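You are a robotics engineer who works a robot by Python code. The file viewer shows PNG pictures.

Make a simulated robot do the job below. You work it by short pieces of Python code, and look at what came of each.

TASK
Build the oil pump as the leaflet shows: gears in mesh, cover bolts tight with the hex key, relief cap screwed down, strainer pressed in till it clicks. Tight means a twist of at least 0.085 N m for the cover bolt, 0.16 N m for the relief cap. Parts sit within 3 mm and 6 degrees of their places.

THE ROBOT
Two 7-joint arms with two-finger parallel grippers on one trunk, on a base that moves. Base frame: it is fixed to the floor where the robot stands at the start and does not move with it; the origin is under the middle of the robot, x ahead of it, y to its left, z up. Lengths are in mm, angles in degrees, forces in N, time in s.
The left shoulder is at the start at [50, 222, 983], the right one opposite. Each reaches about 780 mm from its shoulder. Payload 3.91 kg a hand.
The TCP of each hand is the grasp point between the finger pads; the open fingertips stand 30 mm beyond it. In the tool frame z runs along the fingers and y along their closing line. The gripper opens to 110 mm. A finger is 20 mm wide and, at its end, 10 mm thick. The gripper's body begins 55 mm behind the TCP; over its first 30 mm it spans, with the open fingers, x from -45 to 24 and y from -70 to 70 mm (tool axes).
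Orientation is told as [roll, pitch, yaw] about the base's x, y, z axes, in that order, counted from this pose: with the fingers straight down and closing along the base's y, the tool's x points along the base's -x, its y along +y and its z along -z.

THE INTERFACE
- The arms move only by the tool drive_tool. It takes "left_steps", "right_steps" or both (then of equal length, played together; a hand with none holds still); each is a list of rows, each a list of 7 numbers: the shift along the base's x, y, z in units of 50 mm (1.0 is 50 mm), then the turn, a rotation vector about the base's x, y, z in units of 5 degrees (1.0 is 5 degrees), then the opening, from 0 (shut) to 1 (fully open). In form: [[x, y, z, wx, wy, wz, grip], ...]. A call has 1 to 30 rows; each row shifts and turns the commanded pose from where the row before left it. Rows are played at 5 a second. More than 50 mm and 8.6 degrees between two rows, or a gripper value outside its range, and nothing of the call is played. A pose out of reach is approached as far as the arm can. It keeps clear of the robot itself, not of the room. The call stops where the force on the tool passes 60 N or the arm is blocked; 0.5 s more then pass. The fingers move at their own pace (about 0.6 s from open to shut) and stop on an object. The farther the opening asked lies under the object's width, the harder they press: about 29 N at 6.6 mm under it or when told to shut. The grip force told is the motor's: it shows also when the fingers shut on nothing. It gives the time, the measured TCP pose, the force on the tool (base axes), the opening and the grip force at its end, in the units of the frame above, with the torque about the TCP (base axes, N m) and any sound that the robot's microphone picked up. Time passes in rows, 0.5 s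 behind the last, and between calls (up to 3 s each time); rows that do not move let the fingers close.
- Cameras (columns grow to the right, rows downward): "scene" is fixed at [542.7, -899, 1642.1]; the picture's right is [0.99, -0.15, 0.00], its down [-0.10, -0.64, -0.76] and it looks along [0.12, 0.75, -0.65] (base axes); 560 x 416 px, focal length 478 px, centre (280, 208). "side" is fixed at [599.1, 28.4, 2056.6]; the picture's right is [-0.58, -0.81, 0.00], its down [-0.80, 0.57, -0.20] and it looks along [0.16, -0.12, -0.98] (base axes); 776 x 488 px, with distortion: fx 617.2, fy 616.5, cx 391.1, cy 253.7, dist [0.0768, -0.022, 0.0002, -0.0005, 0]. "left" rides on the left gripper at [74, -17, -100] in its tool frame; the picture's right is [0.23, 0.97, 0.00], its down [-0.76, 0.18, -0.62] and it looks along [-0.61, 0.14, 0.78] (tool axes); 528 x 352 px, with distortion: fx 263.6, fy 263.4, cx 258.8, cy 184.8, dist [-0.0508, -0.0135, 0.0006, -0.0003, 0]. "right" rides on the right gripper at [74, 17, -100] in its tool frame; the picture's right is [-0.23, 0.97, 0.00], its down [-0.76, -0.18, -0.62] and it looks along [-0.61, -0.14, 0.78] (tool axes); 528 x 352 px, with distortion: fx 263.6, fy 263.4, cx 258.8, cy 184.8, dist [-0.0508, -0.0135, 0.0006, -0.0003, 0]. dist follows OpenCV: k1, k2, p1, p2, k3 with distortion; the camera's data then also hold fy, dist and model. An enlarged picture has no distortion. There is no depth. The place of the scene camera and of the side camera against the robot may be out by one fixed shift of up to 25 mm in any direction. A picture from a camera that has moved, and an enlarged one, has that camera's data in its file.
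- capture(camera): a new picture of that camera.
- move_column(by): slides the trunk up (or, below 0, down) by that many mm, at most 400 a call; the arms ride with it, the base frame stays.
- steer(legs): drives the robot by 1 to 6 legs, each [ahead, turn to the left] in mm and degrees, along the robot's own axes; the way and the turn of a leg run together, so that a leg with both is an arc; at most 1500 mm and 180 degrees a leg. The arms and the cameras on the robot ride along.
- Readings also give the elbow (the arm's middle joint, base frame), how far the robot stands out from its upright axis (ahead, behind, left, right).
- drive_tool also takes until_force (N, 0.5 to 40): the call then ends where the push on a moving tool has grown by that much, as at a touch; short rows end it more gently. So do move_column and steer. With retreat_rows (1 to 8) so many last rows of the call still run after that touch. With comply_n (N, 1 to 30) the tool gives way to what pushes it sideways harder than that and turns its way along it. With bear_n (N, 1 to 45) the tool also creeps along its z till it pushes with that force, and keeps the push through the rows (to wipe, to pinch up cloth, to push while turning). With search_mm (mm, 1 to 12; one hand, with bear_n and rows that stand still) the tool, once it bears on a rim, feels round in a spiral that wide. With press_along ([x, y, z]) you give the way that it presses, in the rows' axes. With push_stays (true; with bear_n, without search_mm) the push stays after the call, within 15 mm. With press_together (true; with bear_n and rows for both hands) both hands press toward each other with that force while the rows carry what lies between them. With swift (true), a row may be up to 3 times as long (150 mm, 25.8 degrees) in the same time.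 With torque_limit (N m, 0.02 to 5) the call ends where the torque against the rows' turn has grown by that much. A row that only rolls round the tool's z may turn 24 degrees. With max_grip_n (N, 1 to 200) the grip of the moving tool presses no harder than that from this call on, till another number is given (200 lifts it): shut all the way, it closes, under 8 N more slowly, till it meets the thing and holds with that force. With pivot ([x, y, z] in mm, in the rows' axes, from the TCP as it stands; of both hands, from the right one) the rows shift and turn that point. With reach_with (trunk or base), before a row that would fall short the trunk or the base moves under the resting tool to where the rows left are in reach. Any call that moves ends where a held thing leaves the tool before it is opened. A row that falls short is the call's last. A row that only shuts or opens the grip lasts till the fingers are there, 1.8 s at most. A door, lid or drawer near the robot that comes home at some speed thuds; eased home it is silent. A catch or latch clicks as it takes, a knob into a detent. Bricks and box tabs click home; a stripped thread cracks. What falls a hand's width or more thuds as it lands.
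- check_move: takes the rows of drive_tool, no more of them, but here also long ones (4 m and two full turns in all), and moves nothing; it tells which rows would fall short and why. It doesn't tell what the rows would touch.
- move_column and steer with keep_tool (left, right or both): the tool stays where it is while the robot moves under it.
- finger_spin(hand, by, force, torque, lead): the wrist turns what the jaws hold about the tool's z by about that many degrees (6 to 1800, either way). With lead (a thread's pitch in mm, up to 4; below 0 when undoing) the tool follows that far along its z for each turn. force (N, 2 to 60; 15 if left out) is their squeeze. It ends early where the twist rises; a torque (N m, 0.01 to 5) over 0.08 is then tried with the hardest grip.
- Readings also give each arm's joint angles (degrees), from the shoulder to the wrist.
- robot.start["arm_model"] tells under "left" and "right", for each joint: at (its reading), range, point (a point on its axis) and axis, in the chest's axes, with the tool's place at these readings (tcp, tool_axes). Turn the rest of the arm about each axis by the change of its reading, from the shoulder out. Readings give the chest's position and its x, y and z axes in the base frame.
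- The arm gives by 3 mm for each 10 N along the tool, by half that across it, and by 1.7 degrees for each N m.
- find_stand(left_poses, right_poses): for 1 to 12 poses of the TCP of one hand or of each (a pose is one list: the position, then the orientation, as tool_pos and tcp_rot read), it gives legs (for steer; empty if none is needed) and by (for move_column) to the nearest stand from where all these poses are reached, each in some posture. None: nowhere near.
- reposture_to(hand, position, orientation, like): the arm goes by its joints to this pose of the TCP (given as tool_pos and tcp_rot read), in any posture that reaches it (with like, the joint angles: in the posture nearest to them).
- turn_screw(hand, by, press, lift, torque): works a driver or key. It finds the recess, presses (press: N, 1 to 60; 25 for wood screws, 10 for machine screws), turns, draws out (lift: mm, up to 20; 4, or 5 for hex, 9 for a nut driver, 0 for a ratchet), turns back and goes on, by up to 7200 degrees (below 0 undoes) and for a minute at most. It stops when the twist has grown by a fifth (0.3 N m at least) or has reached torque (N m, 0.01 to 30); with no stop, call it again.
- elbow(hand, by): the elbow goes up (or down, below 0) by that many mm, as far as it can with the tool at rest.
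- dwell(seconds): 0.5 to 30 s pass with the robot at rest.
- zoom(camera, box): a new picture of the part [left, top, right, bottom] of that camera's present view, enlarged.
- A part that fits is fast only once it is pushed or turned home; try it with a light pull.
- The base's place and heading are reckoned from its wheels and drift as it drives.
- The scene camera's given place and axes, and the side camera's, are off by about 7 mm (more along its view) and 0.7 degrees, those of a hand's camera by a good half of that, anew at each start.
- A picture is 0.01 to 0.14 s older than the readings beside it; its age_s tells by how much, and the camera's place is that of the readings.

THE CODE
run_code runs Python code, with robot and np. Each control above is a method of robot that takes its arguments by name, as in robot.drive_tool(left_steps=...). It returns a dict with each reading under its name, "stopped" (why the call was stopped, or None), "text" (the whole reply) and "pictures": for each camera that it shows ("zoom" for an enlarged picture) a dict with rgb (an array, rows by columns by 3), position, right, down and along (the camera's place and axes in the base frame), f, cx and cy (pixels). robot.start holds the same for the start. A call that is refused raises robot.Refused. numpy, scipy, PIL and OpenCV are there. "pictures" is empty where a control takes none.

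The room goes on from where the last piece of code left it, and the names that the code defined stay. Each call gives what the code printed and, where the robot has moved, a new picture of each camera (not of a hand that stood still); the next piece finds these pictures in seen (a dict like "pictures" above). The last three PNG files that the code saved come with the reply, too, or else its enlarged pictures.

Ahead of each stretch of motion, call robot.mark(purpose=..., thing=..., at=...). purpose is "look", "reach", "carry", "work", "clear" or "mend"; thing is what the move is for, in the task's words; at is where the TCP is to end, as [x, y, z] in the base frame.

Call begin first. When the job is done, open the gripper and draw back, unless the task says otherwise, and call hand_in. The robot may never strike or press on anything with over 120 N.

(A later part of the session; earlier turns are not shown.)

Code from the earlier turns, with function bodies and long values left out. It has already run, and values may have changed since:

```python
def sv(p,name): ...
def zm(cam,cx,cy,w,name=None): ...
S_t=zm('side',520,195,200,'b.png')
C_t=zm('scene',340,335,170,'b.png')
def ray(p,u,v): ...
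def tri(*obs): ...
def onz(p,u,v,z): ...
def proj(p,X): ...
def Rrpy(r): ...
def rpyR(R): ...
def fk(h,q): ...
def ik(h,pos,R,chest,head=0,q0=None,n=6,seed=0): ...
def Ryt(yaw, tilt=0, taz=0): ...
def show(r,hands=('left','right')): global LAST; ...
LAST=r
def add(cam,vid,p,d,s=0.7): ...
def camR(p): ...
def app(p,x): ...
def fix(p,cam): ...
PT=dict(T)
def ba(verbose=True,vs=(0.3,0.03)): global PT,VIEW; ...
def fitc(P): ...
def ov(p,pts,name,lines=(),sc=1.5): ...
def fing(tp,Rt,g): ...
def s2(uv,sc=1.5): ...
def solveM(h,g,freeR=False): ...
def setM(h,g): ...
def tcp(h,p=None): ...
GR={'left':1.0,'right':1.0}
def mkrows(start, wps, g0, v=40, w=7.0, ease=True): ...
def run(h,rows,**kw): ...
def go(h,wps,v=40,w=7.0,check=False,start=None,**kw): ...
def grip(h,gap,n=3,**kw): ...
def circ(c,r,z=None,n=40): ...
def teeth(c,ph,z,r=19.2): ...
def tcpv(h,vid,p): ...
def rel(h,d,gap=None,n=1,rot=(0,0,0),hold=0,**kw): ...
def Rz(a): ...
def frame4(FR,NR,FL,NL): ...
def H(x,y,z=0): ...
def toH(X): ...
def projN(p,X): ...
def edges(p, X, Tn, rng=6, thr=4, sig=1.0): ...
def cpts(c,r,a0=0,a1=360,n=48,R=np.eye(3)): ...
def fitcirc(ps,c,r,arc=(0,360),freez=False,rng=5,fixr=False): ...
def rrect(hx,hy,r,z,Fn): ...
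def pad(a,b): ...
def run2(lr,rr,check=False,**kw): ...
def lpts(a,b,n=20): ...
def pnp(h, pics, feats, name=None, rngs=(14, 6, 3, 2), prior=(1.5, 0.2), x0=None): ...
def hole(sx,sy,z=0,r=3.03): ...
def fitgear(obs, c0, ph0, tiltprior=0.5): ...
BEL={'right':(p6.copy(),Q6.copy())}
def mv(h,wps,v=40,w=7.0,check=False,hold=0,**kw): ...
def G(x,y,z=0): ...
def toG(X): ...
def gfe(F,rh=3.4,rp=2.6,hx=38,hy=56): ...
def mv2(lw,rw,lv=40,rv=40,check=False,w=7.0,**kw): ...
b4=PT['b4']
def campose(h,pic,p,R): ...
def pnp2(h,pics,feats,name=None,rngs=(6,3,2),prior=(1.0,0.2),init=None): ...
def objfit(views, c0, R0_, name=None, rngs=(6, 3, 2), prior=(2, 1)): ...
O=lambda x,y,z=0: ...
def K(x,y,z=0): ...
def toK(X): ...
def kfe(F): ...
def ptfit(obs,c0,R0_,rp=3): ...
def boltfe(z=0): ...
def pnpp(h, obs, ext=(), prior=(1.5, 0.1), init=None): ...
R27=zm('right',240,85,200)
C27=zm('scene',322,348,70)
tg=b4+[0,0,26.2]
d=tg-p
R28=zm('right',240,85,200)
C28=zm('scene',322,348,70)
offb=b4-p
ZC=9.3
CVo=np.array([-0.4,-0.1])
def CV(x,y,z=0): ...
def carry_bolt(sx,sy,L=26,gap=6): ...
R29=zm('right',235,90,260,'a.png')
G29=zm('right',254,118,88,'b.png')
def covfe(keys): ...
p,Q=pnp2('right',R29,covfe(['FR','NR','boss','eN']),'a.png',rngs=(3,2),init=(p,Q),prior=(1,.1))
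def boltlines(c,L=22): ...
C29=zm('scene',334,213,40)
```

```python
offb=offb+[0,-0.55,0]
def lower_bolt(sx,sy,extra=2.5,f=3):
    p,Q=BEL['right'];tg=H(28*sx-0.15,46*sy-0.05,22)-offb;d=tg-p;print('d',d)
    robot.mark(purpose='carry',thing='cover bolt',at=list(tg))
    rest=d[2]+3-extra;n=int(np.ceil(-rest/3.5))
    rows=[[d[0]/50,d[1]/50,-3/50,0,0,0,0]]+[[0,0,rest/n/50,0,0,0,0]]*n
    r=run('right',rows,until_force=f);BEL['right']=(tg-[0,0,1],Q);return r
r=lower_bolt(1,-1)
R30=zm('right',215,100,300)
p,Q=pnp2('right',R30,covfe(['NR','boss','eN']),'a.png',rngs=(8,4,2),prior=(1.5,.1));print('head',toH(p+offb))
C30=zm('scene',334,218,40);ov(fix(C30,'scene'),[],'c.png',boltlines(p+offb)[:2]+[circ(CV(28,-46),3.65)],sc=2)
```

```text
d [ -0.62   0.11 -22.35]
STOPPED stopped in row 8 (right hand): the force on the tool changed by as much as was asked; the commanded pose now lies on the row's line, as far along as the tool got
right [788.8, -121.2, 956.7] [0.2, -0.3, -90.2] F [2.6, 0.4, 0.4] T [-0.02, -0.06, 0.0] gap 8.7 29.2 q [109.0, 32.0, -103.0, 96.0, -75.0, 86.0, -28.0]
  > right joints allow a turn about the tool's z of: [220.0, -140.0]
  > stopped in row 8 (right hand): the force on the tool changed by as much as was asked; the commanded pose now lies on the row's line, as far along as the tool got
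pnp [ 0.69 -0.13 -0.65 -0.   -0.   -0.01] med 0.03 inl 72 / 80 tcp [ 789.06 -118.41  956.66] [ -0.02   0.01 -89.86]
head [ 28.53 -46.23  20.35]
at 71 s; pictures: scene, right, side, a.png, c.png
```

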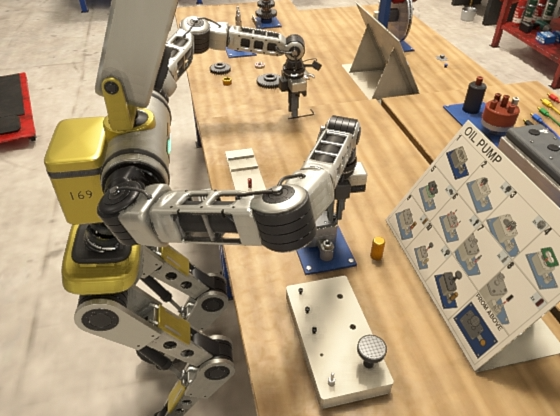

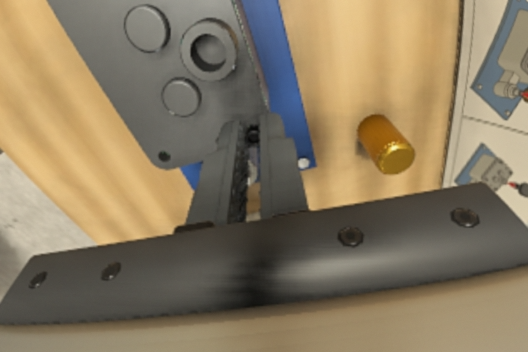

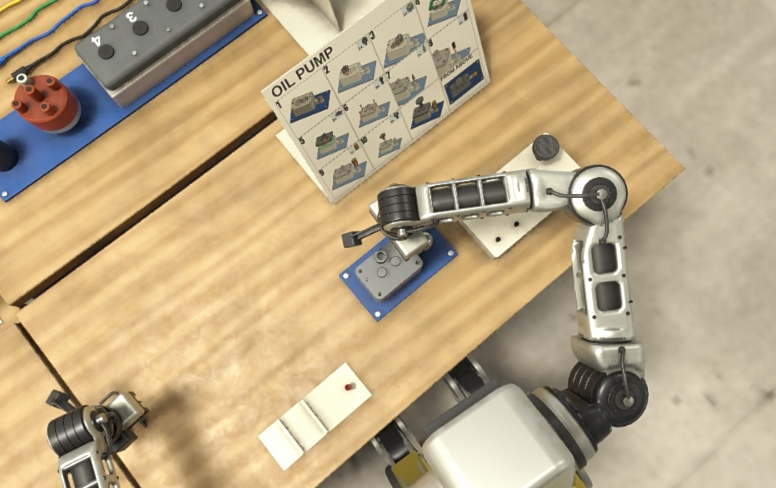

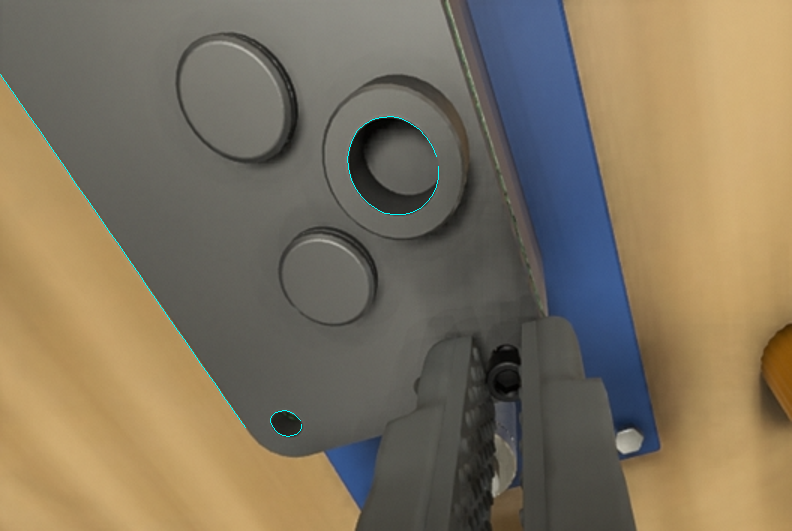

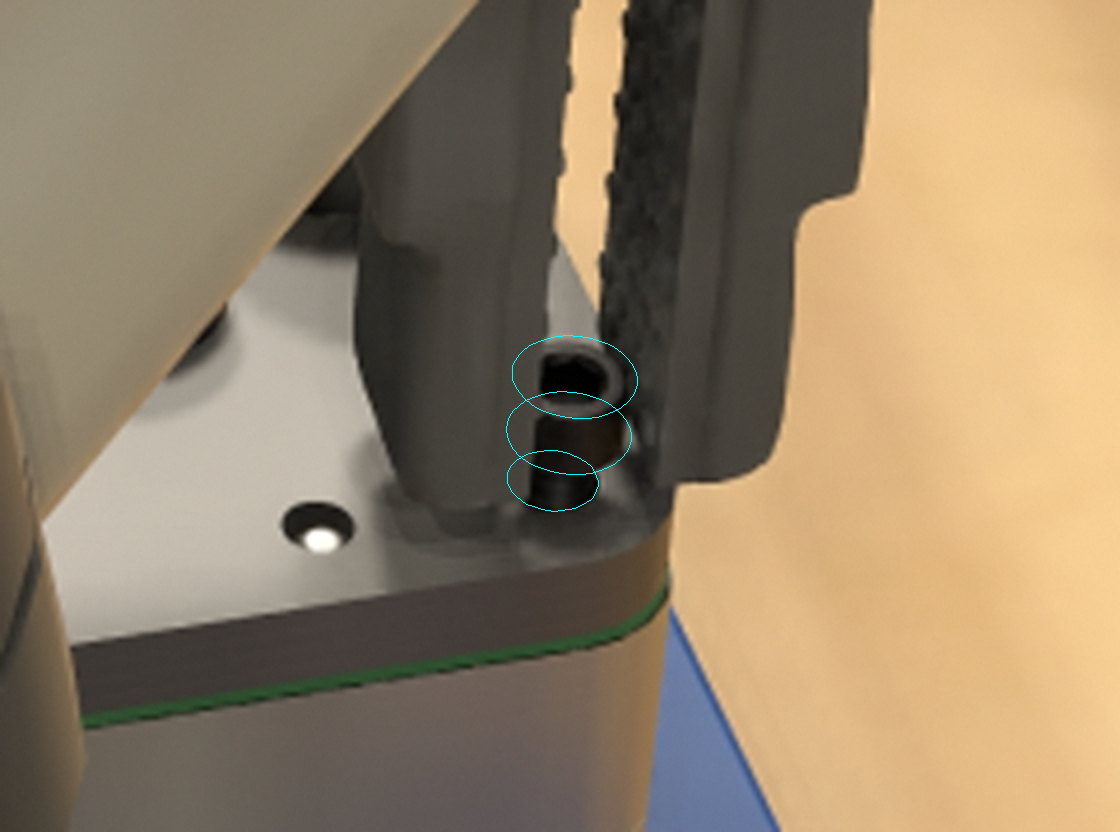

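```python
tg=H(28,-46);tg[2]=p[2]+0.3;d=tg-p;print(d)
robot.mark(purpose='work',thing='cover bolt',at=list(tg-[0,0,3]))
run('right',[[0,0,0,0,0,0,15/110],[*(d/50),0,0,0,15/110]])
r=robot.finger_spin(hand='right',by=1080,force=12,torque=0.04,lead=1.0);show(r,('right',))
GR['right']=r['right_finger_gap']/110
R31=zm('right',215,100,300,'a.png');C31=zm('scene',334,218,40,'c.png');print(tcp('right'))
```

```text
[-0.4  -0.78  0.3 ]
right [786.5, -121.4, 958.0] [0.2, -0.3, -90.2] F [0.1, -0.5, 0.7] T [0.01, -0.01, 0.04] gap 14.8 0.1 q [109.0, 33.0, -103.0, 97.0, -75.0, 86.0, -28.0]
  > right joints allow a turn about the tool's z of: [220.0, -140.0]
right [788.7, -121.5, 955.7] [0.3, 0.2, 91.1] F [0.4, 0.7, -0.4] T [0.01, -0.01, 0.01] gap 16.8 0.0 q [90.0, 32.0, -78.0, 96.0, -89.0, 102.0, 152.0]
  > fingers rolled: 1080.0
  > strokes: 7
(array([ 786.6 , -123.3 ,  957.97]), array([[ 0.02, -1.  , -0.  ],
       [-1.  , -0.02, -0.01],
       [ 0.01,  0.  , -1.  ]]))
at 126 s; pictures: scene, right, side, a.png, c.png
```

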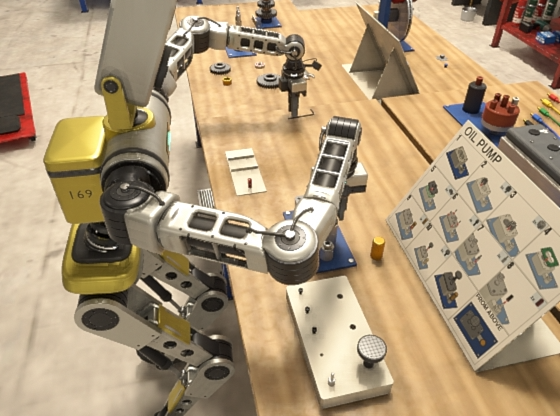

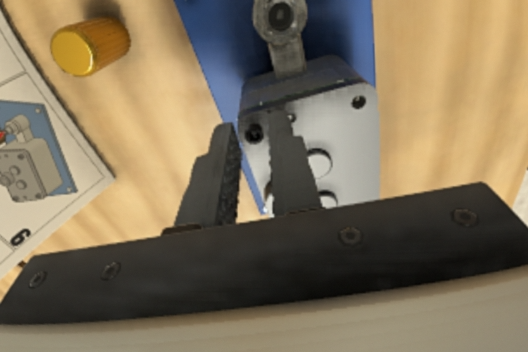

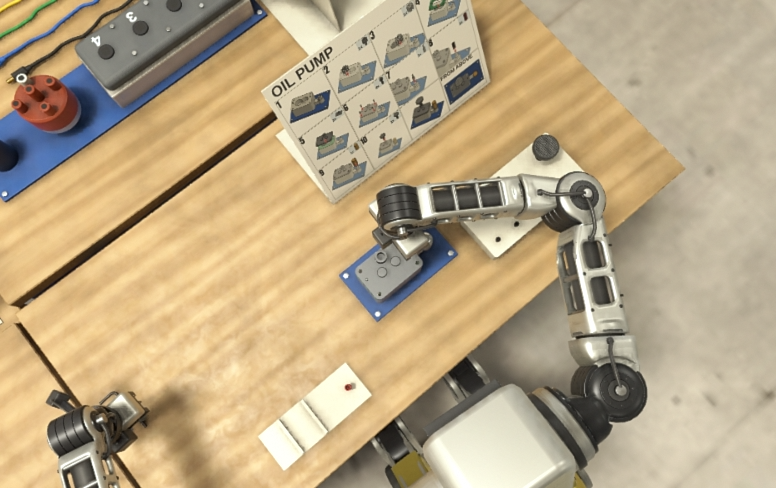

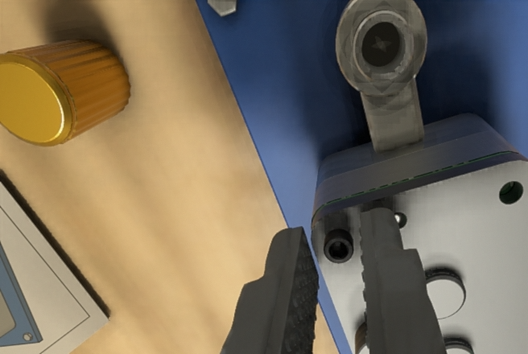

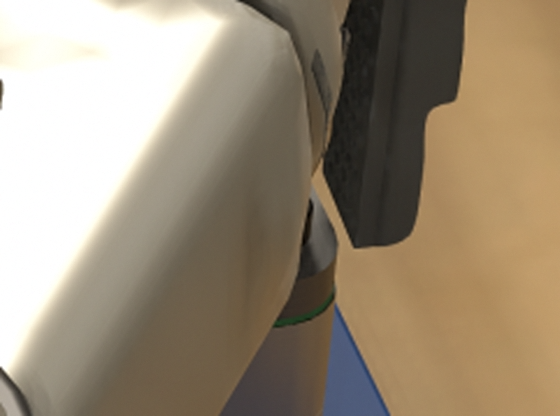

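```python
G31=zm('right',256,125,88)
Rn=Rrpy(LAST['right_tcp_rot']);p0=H(28,-46);p0[2]=954.5
p,Q=pnpp('right',[(R31,CV(-28,-46),(511,192)),(R31,PT['relief'],(380,43)),(R31,CV(8,-47),(399,219))],prior=(2,.3),init=(p0,Rn))
p,Q=pnp2('right',R31,covfe(['NR','eR'])+[cpts(CV(8,-47),2.84,130,250,8),lpts(CV(38,-44),CV(38,0),16),cpts(CV(28,-46),10,270,360,12)],'a.png',rngs=(4,3,2),init=(p,Q),prior=(1,.2))
BEL['right']=(p,Q);print(toH(p))
ov(campose('right',G31,p,Q),[H(28,-46,z) for z in(15.3,17.3,20.3)],'b.png',[circ(H(28,-46,17.3),5),circ(CV(28,-46),3.65)],sc=2)
```

```text
pnpp [-0.15  0.5  -0.96  0.07  0.1  -0.17] res [ 0.4 -1.5  1.8  0.5 -2.3  1. ]
pnp [ 0.34 -0.83  1.81 -0.01 -0.    0.54] med 0.14 inl 59 / 72 tcp [ 788.85 -119.52  955.35] [ 0.4   0.14 91.48]
[ 28.16 -46.35  44.98]
at 126 s; pictures: a.png, b.png
```

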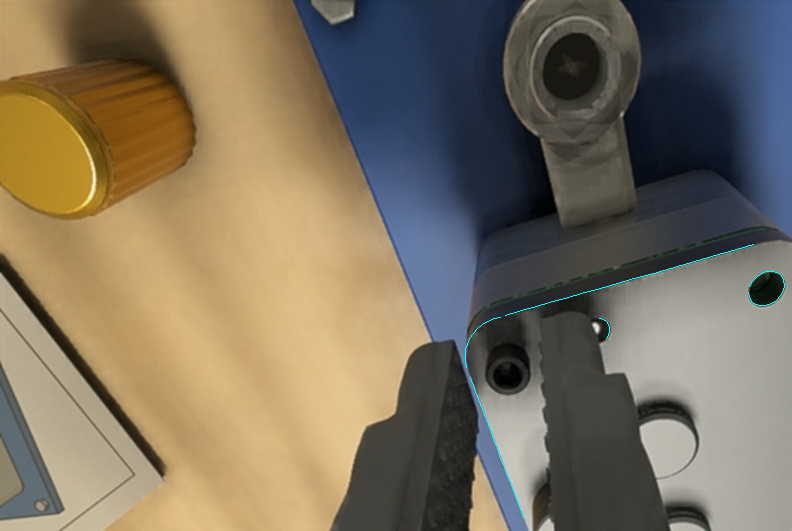

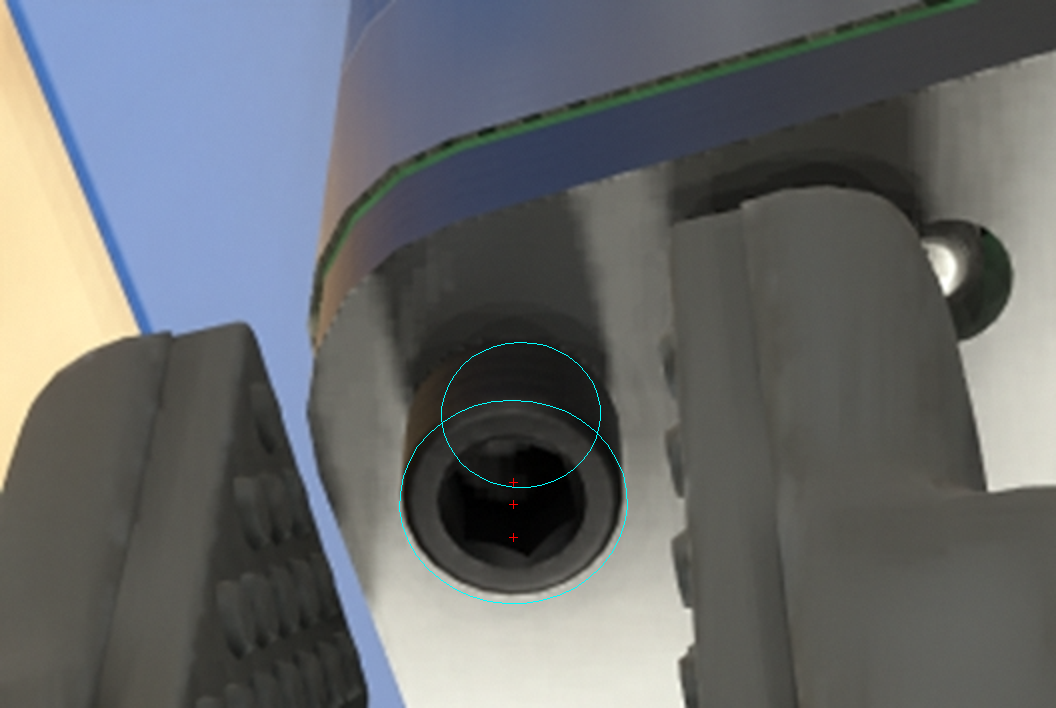

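```python
St,Ct=fix(S_t,'side'),fix(C_t,'scene')
def to_bolt(b,yaw_mid=180):
    p,Q=BEL['right'];tg=b+[0,0,26.2+9]
    y0=rpyR(Q)[2]%360
    if y0>300: y0-=360
    y=lambda a: Ryt(y0+(270-y0)*a)
    robot.mark(purpose='reach',thing='cover bolt',at=list(tg))
    u=(tg-p)*[1,1,0];u/=np.linalg.norm(u)
    a=p+u*25;a[2]=p[2]+32;m=(p+tg)/2;m[2]=985;e=tg-u*15;e[2]=tg[2]+28
    return mv('right',[(p+[0,0,18],None,17),(a,y(.12),None),(m,y(.52),None),(e,y(.95),None),(tg,Ryt(-90),17)],v=[16,30,40,40,12],w=8.3)
print(PT['b3'])
to_bolt(PT['b3'])
R32=zm('right',240,85,220);ov(campose('right',R32,*BEL['right']),[PT['b3'],PT['b2']],'a.png',[circ(PT['b3'],5),circ(PT['b2'],5)],sc=2)
S32=zm('side',400,250,70);C32=zm('scene',325,212,60)
ov(fix(S32,'side'),[H(28,-46,17.1)],'b.png',[circ(H(28,-46,17.1),5)]);ov(fix(C32,'scene'),[H(28,-46,17.1)],'c.png',[circ(H(28,-46,17.1),5),circ(H(28,-46,11.1),5)])
```

```text
[ 690.5  -377.86  892.24]
right [689.6, -379.6, 928.7] [0.2, 0.1, -90.5] F [0.3, -0.6, -0.6] T [0.0, -0.02, -0.02] gap 16.8 0.0 q [81.0, 84.0, -74.0, 116.0, -88.0, 97.0, -57.0]
  > right joints allow a turn about the tool's z of: [230.0, -110.0]
   aim [ 690.5  -377.86  927.44] cam [ 690.61 -377.73  928.06]
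at 132 s; pictures: scene, right, side, a.png, b.png, c.png
```

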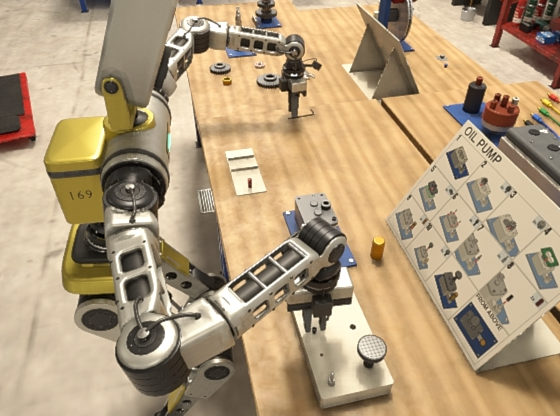

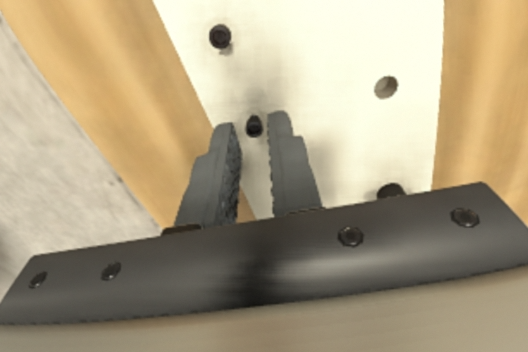

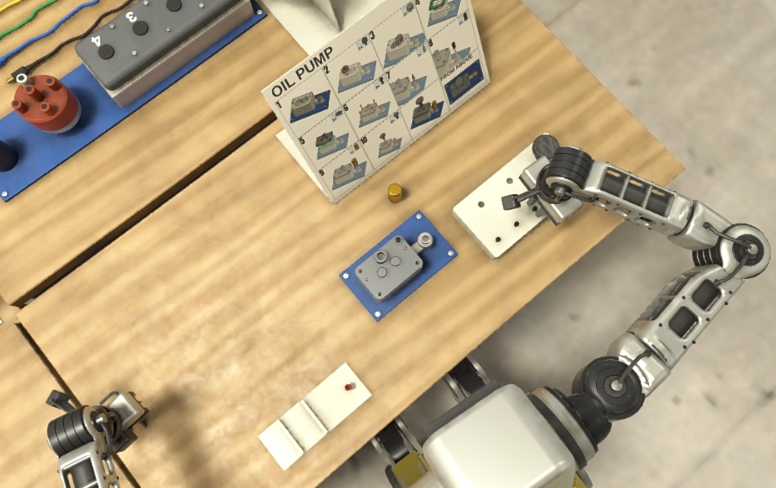

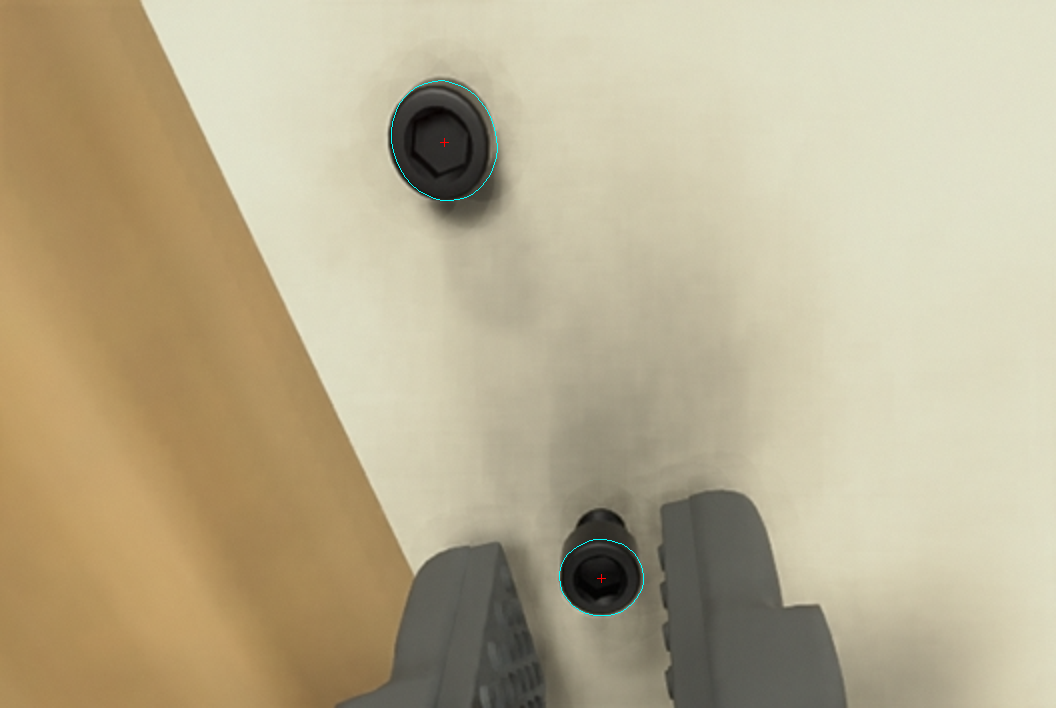

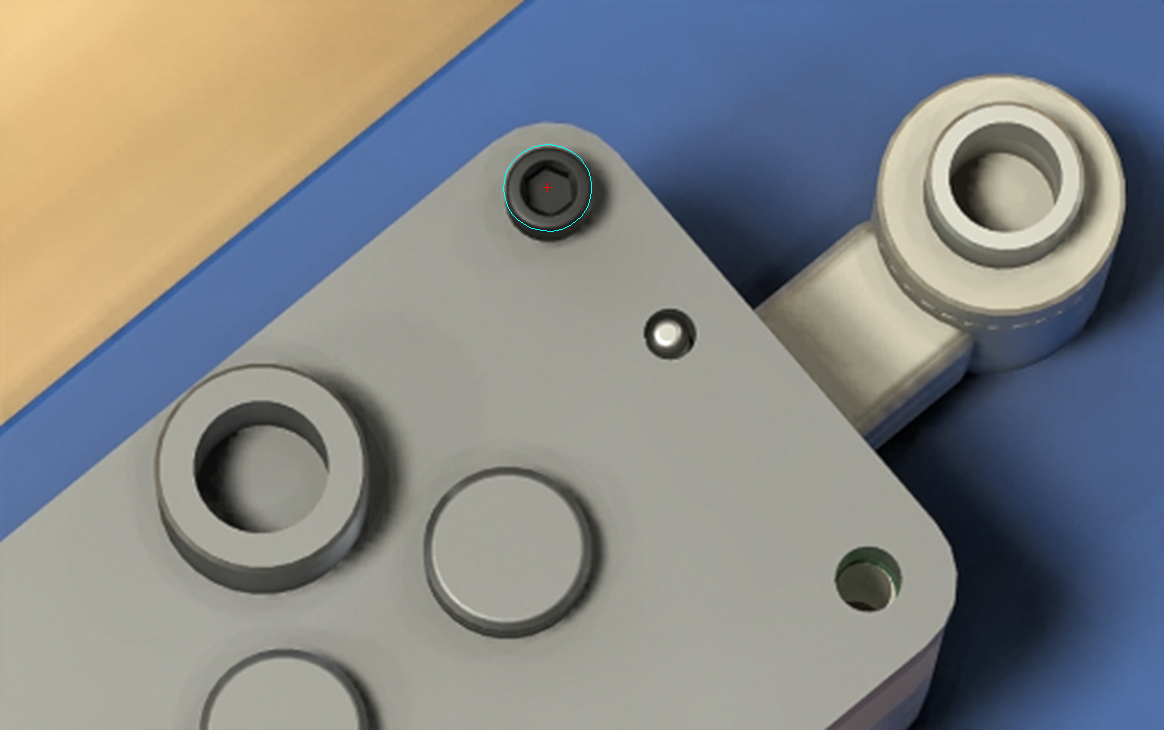

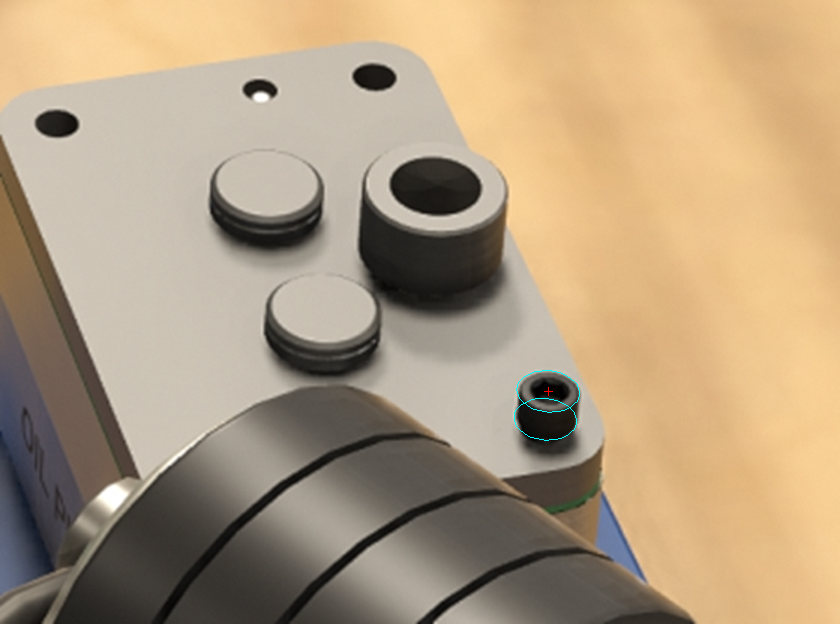

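```python
def take_bolt(b):
    tg=b+[0,0,26.0];robot.mark(purpose='reach',thing='cover bolt',at=list(tg))
    rows=mkrows(BEL['right'],[(tg,Ryt(-90),15)],GR['right'],6)+[[0,0,0,0,0,0,15/110]]+[[0,0,0,0,0,0,0]]*2
    run('right',rows);BEL['right']=(tg,Ryt(-90))
take_bolt(PT['b3'])
R33=zm('right',240,85,220);ov(campose('right',R33,*BEL['right']),[PT['b3'],PT['b2']],'c.png',[circ(PT['b3'],5),circ(PT['b2'],5)],sc=2)
offb=np.array([0,0,-26.0])
carry_bolt(-1,-1,L=22,gap=6)
R34=zm('right',290,95,280);G34=zm('right',254,118,88)
p,Q=pnp2('right',R34,covfe(['NR','boss','eN','kL','kR']),'a.png',rngs=(10,5,3,2),prior=(1.5,.15))
ov(campose('right',G34,p,Q),[],'b.png',boltlines(p+offb,20.3)+[circ(CV(-28,-46),3.65)],sc=2);print(toH(p+offb))
```

```text
right [689.7, -380.0, 920.1] [0.2, 0.1, -90.3] F [0.5, 0.0, -0.5] T [0.0, 0.02, 0.0] gap 8.7 28.8 q [80.0, 84.0, -74.0, 116.0, -88.0, 96.0, -58.0]
  > right joints allow a turn about the tool's z of: [230.0, -110.0]
right [733.0, -125.4, 973.6] [0.1, 0.1, -90.4] F [-0.2, 0.5, 0.0] T [0.02, -0.02, 0.03] gap 8.7 28.7 q [95.0, 38.0, -80.0, 110.0, -82.0, 101.0, -17.0]
  > right joints allow a turn about the tool's z of: [190.0, -150.0]
   aim [ 732.83 -123.57  973.66] cam [ 734.02 -122.92  973.33]
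pnp [ 0.79  0.34  0.33  0.01  0.   -0.03] med 0.05 inl 83 / 128 tcp [ 733.62 -123.23  973.99] [ -0.     0.01 -90.03]
[-27.19 -45.72  37.63]
at 136 s; pictures: scene, right, side, c.png, a.png, b.png
```

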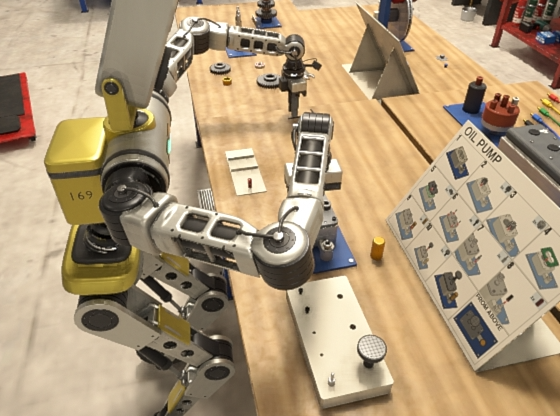

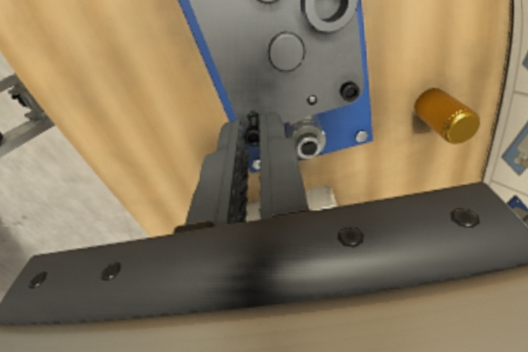

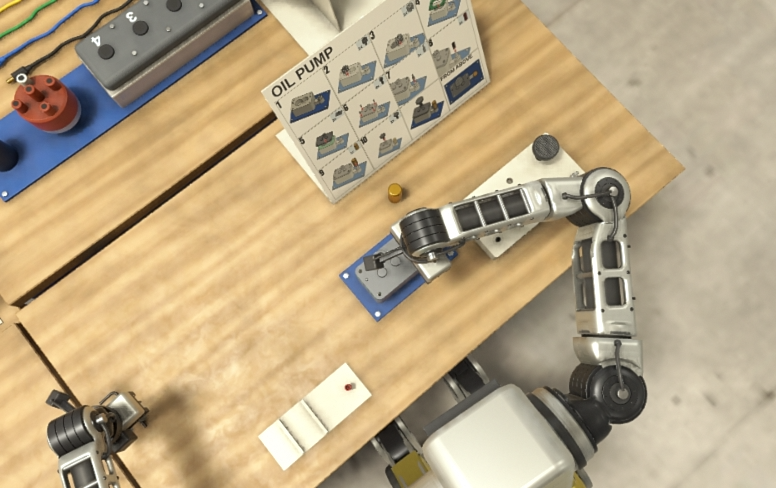

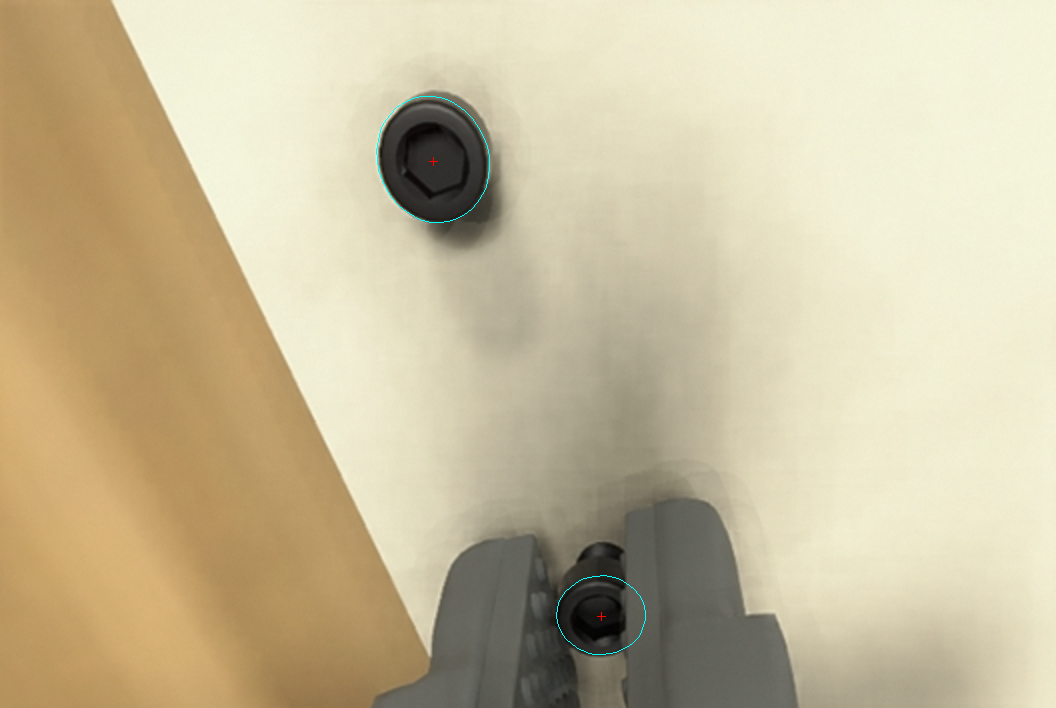

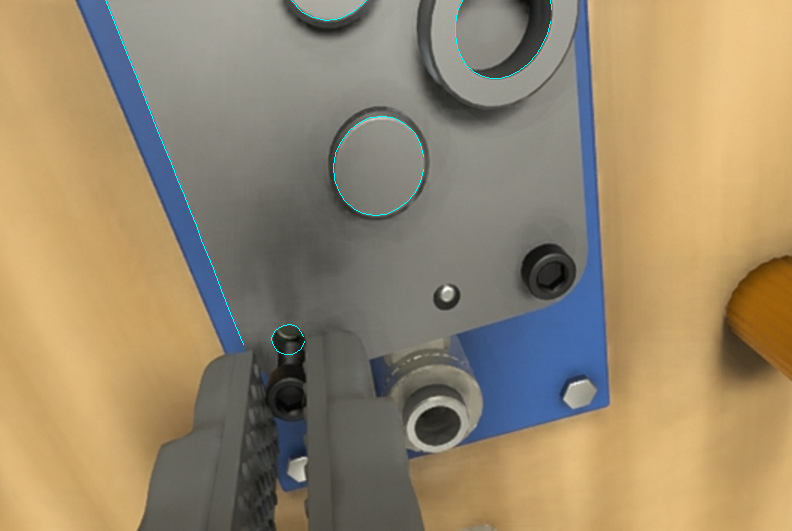

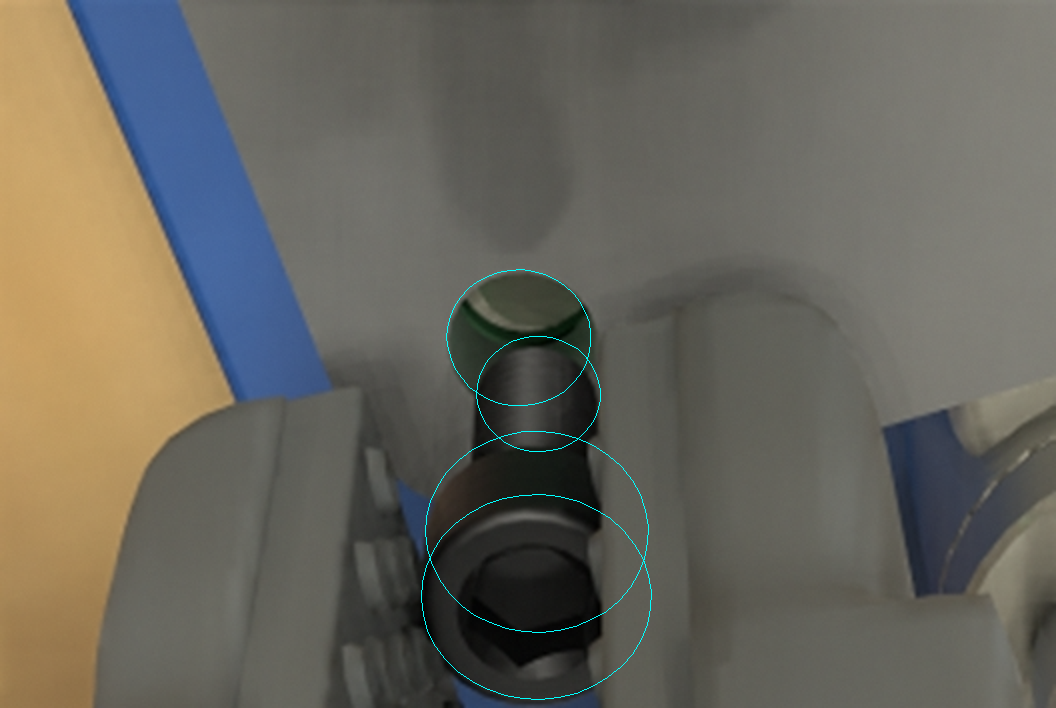

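```python
offb=np.array([-0.15,-0.45,-26.0]);BEL['right']=(p,Q)
r=lower_bolt(-1,-1,extra=2.8)
R35=zm('right',300,105,300)
p,Q=pnp2('right',R35,covfe(['boss','eN','kL','kR','pR']),'a.png',rngs=(8,4,2),prior=(1.5,.1));print('head',toH(p+offb))
```

```text
d [ -0.78   0.05 -15.63]
STOPPED stopped in row 6 (right hand): the force on the tool changed by as much as was asked; the commanded pose now lies on the row's line, as far along as the tool got
right [732.9, -125.4, 956.3] [0.1, 0.1, -90.3] F [0.0, -0.5, 0.1] T [-0.03, -0.04, -0.04] gap 8.6 29.0 q [93.0, 38.0, -81.0, 110.0, -84.0, 99.0, -17.0]
  > right joints allow a turn about the tool's z of: [190.0, -150.0]
  > stopped in row 6 (right hand): the force on the tool changed by as much as was asked; the commanded pose now lies on the row's line, as far along as the tool got
pnp [ 0.45 -0.31 -1.43  0.01  0.01  0.  ] med 0.06 inl 78 / 124 tcp [ 733.28 -123.49  955.93] [ -0.01   0.01 -90.03]
head [-27.73 -46.39  19.57]
at 138 s; pictures: scene, right, side, a.png
```

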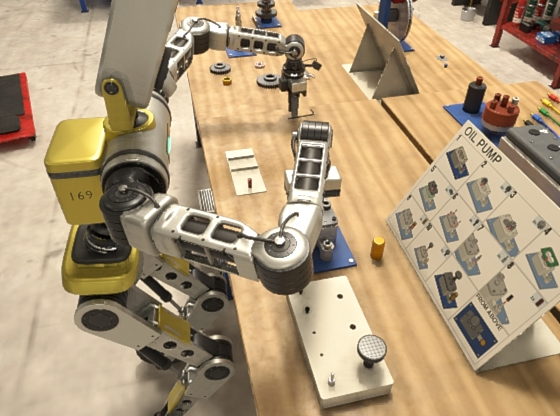

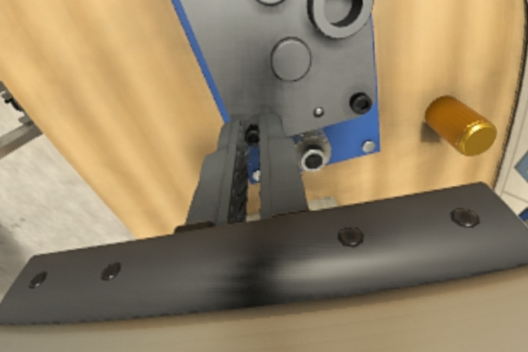

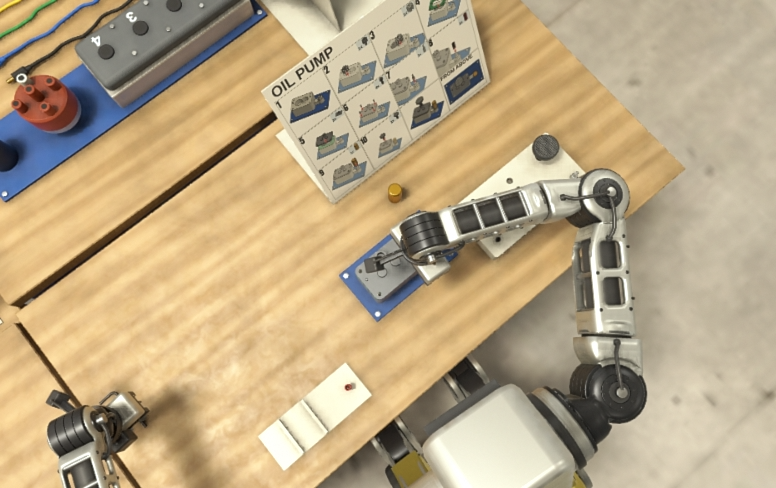

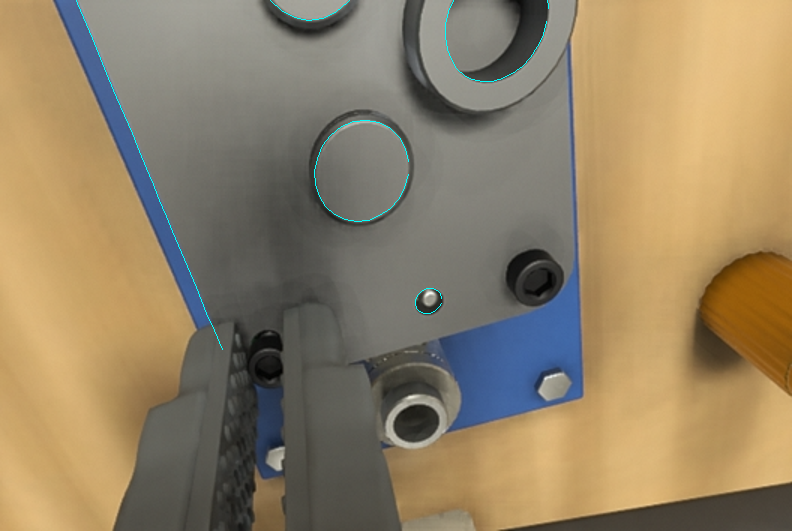

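```python
def spin_bolt(sx,sy,p,by=1080):
    robot.mark(purpose='work',thing='cover bolt',at=list(p-[0,0,3]))
    r=robot.finger_spin(hand='right',by=by,force=12,torque=0.04,lead=1.0);show(r,('right',))
    GR['right']=r['right_finger_gap']/110
    BEL['right']=(p-[0,0,2.3],Rrpy(r['right_tcp_rot']));return r
r=spin_bolt(-1,-1,p)
G36=zm('right',256,125,88);R36=zm('right',230,100,300)
p,Q=pnp2('right',R36,covfe(['eR','eN'])+[cpts(CV(8,-47),2.84,n=12),cpts(CV(-28,-46),10,180,270,12)],'a.png',rngs=(8,4,2),prior=(1.5,.2));print(toH(p))
ov(campose('right',G36,p,Q),[H(-28,-46,z) for z in(15.3,17.3,20.3)],'b.png',[circ(H(-28,-46,17.1),5),circ(CV(-28,-46),3.65)],sc=2)
```

```text
right [732.8, -124.9, 953.7] [-0.2, -0.3, -91.3] F [0.1, 0.2, -0.8] T [-0.01, 0.02, 0.01] gap 16.8 0.0 q [82.0, 36.0, -68.0, 110.0, -90.0, 109.0, -16.0]
  > fingers rolled: 1080.0
  > strokes: 8
pnp [-0.09 -0.11  0.63  0.    0.02  0.08] med 0.22 inl 46 / 70 tcp [ 733.2  -123.6   954.26] [ -0.22  -0.3  -91.22]
[-27.64 -46.06  43.9 ]
at 198 s; pictures: scene, right, side, a.png, b.png
```

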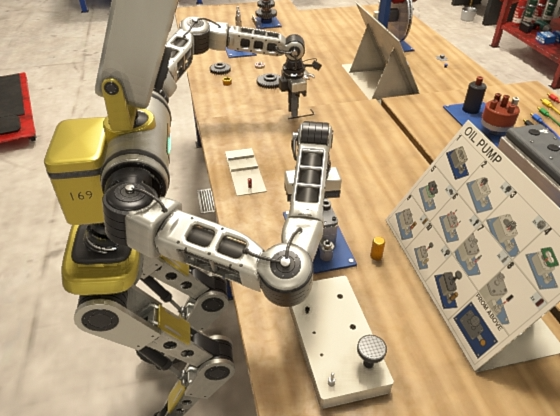

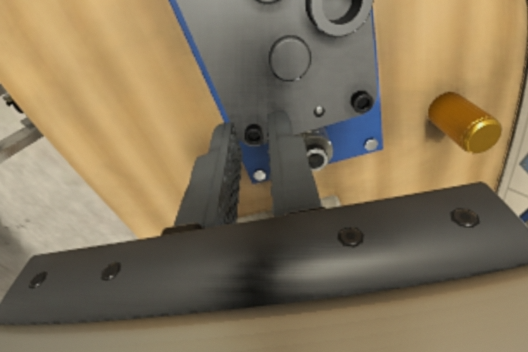

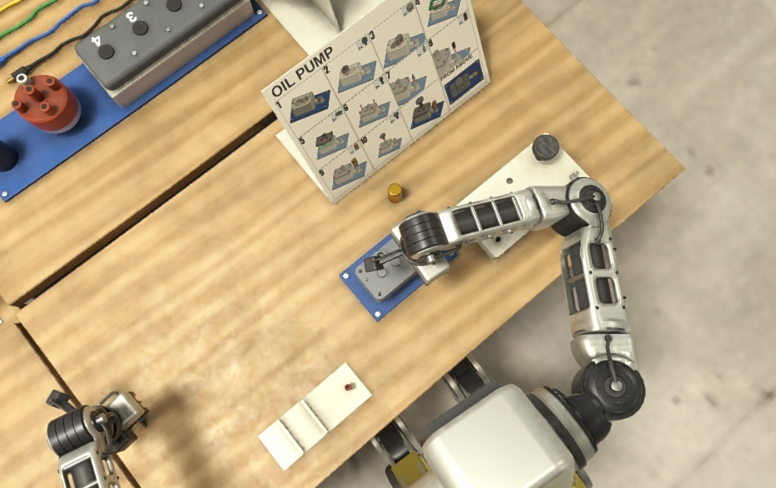

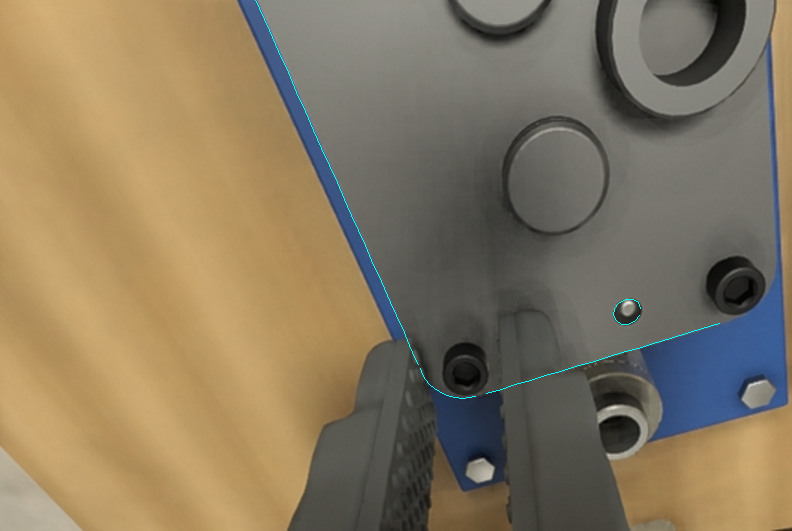

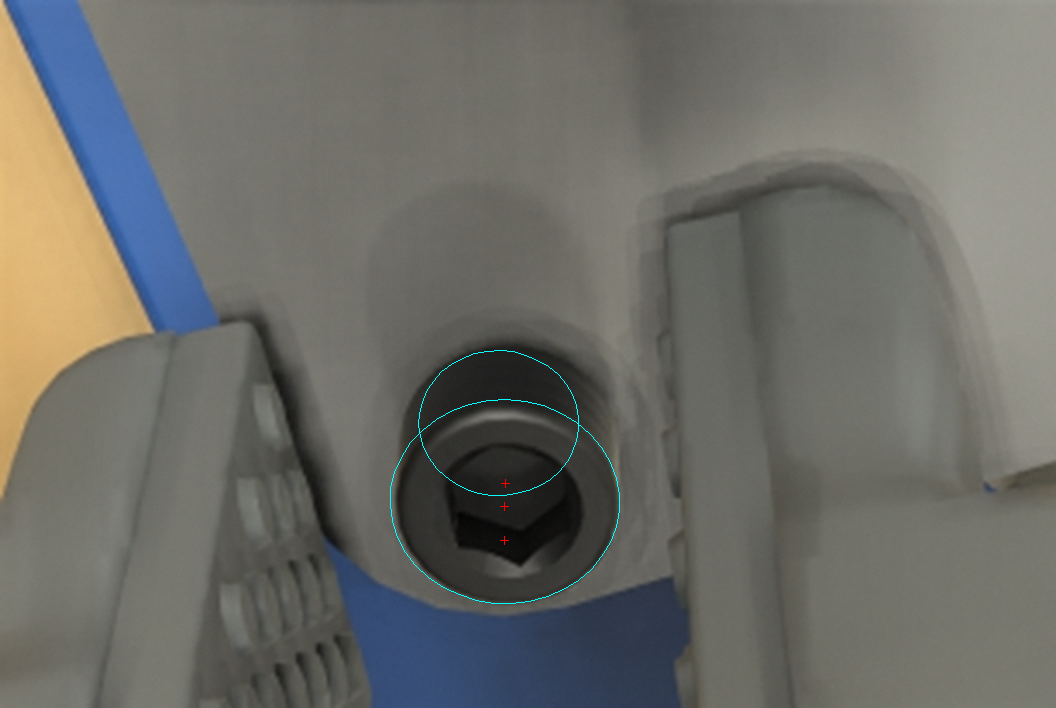

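```python
BEL['right']=(p,Q);print(LAST['right_elbow'])
to_bolt(PT['b2']);print(LAST['right_elbow'])
R37=zm('right',240,85,220);ov(campose('right',R37,*BEL['right']),[PT['b1'],PT['b2']],'a.png',[circ(PT['b1'],5),circ(PT['b2'],5)],sc=2)
```

```text
[633.7, -378.2, 1052.5]
right [686.6, -331.6, 929.2] [0.1, -0.2, -90.4] F [-0.1, 0.0, 0.0] T [0.02, -0.02, 0.02] gap 16.8 0.1 q [87.0, 79.0, -79.0, 121.0, -86.0, 97.0, -47.0]
  > right joints allow a turn about the tool's z of: [220.0, -120.0]
   aim [ 686.84 -330.09  927.45] cam [ 688.25 -328.97  928.02]
[460.4, -508.8, 1080.8]
at 200 s; pictures: scene, right, side, a.png
```

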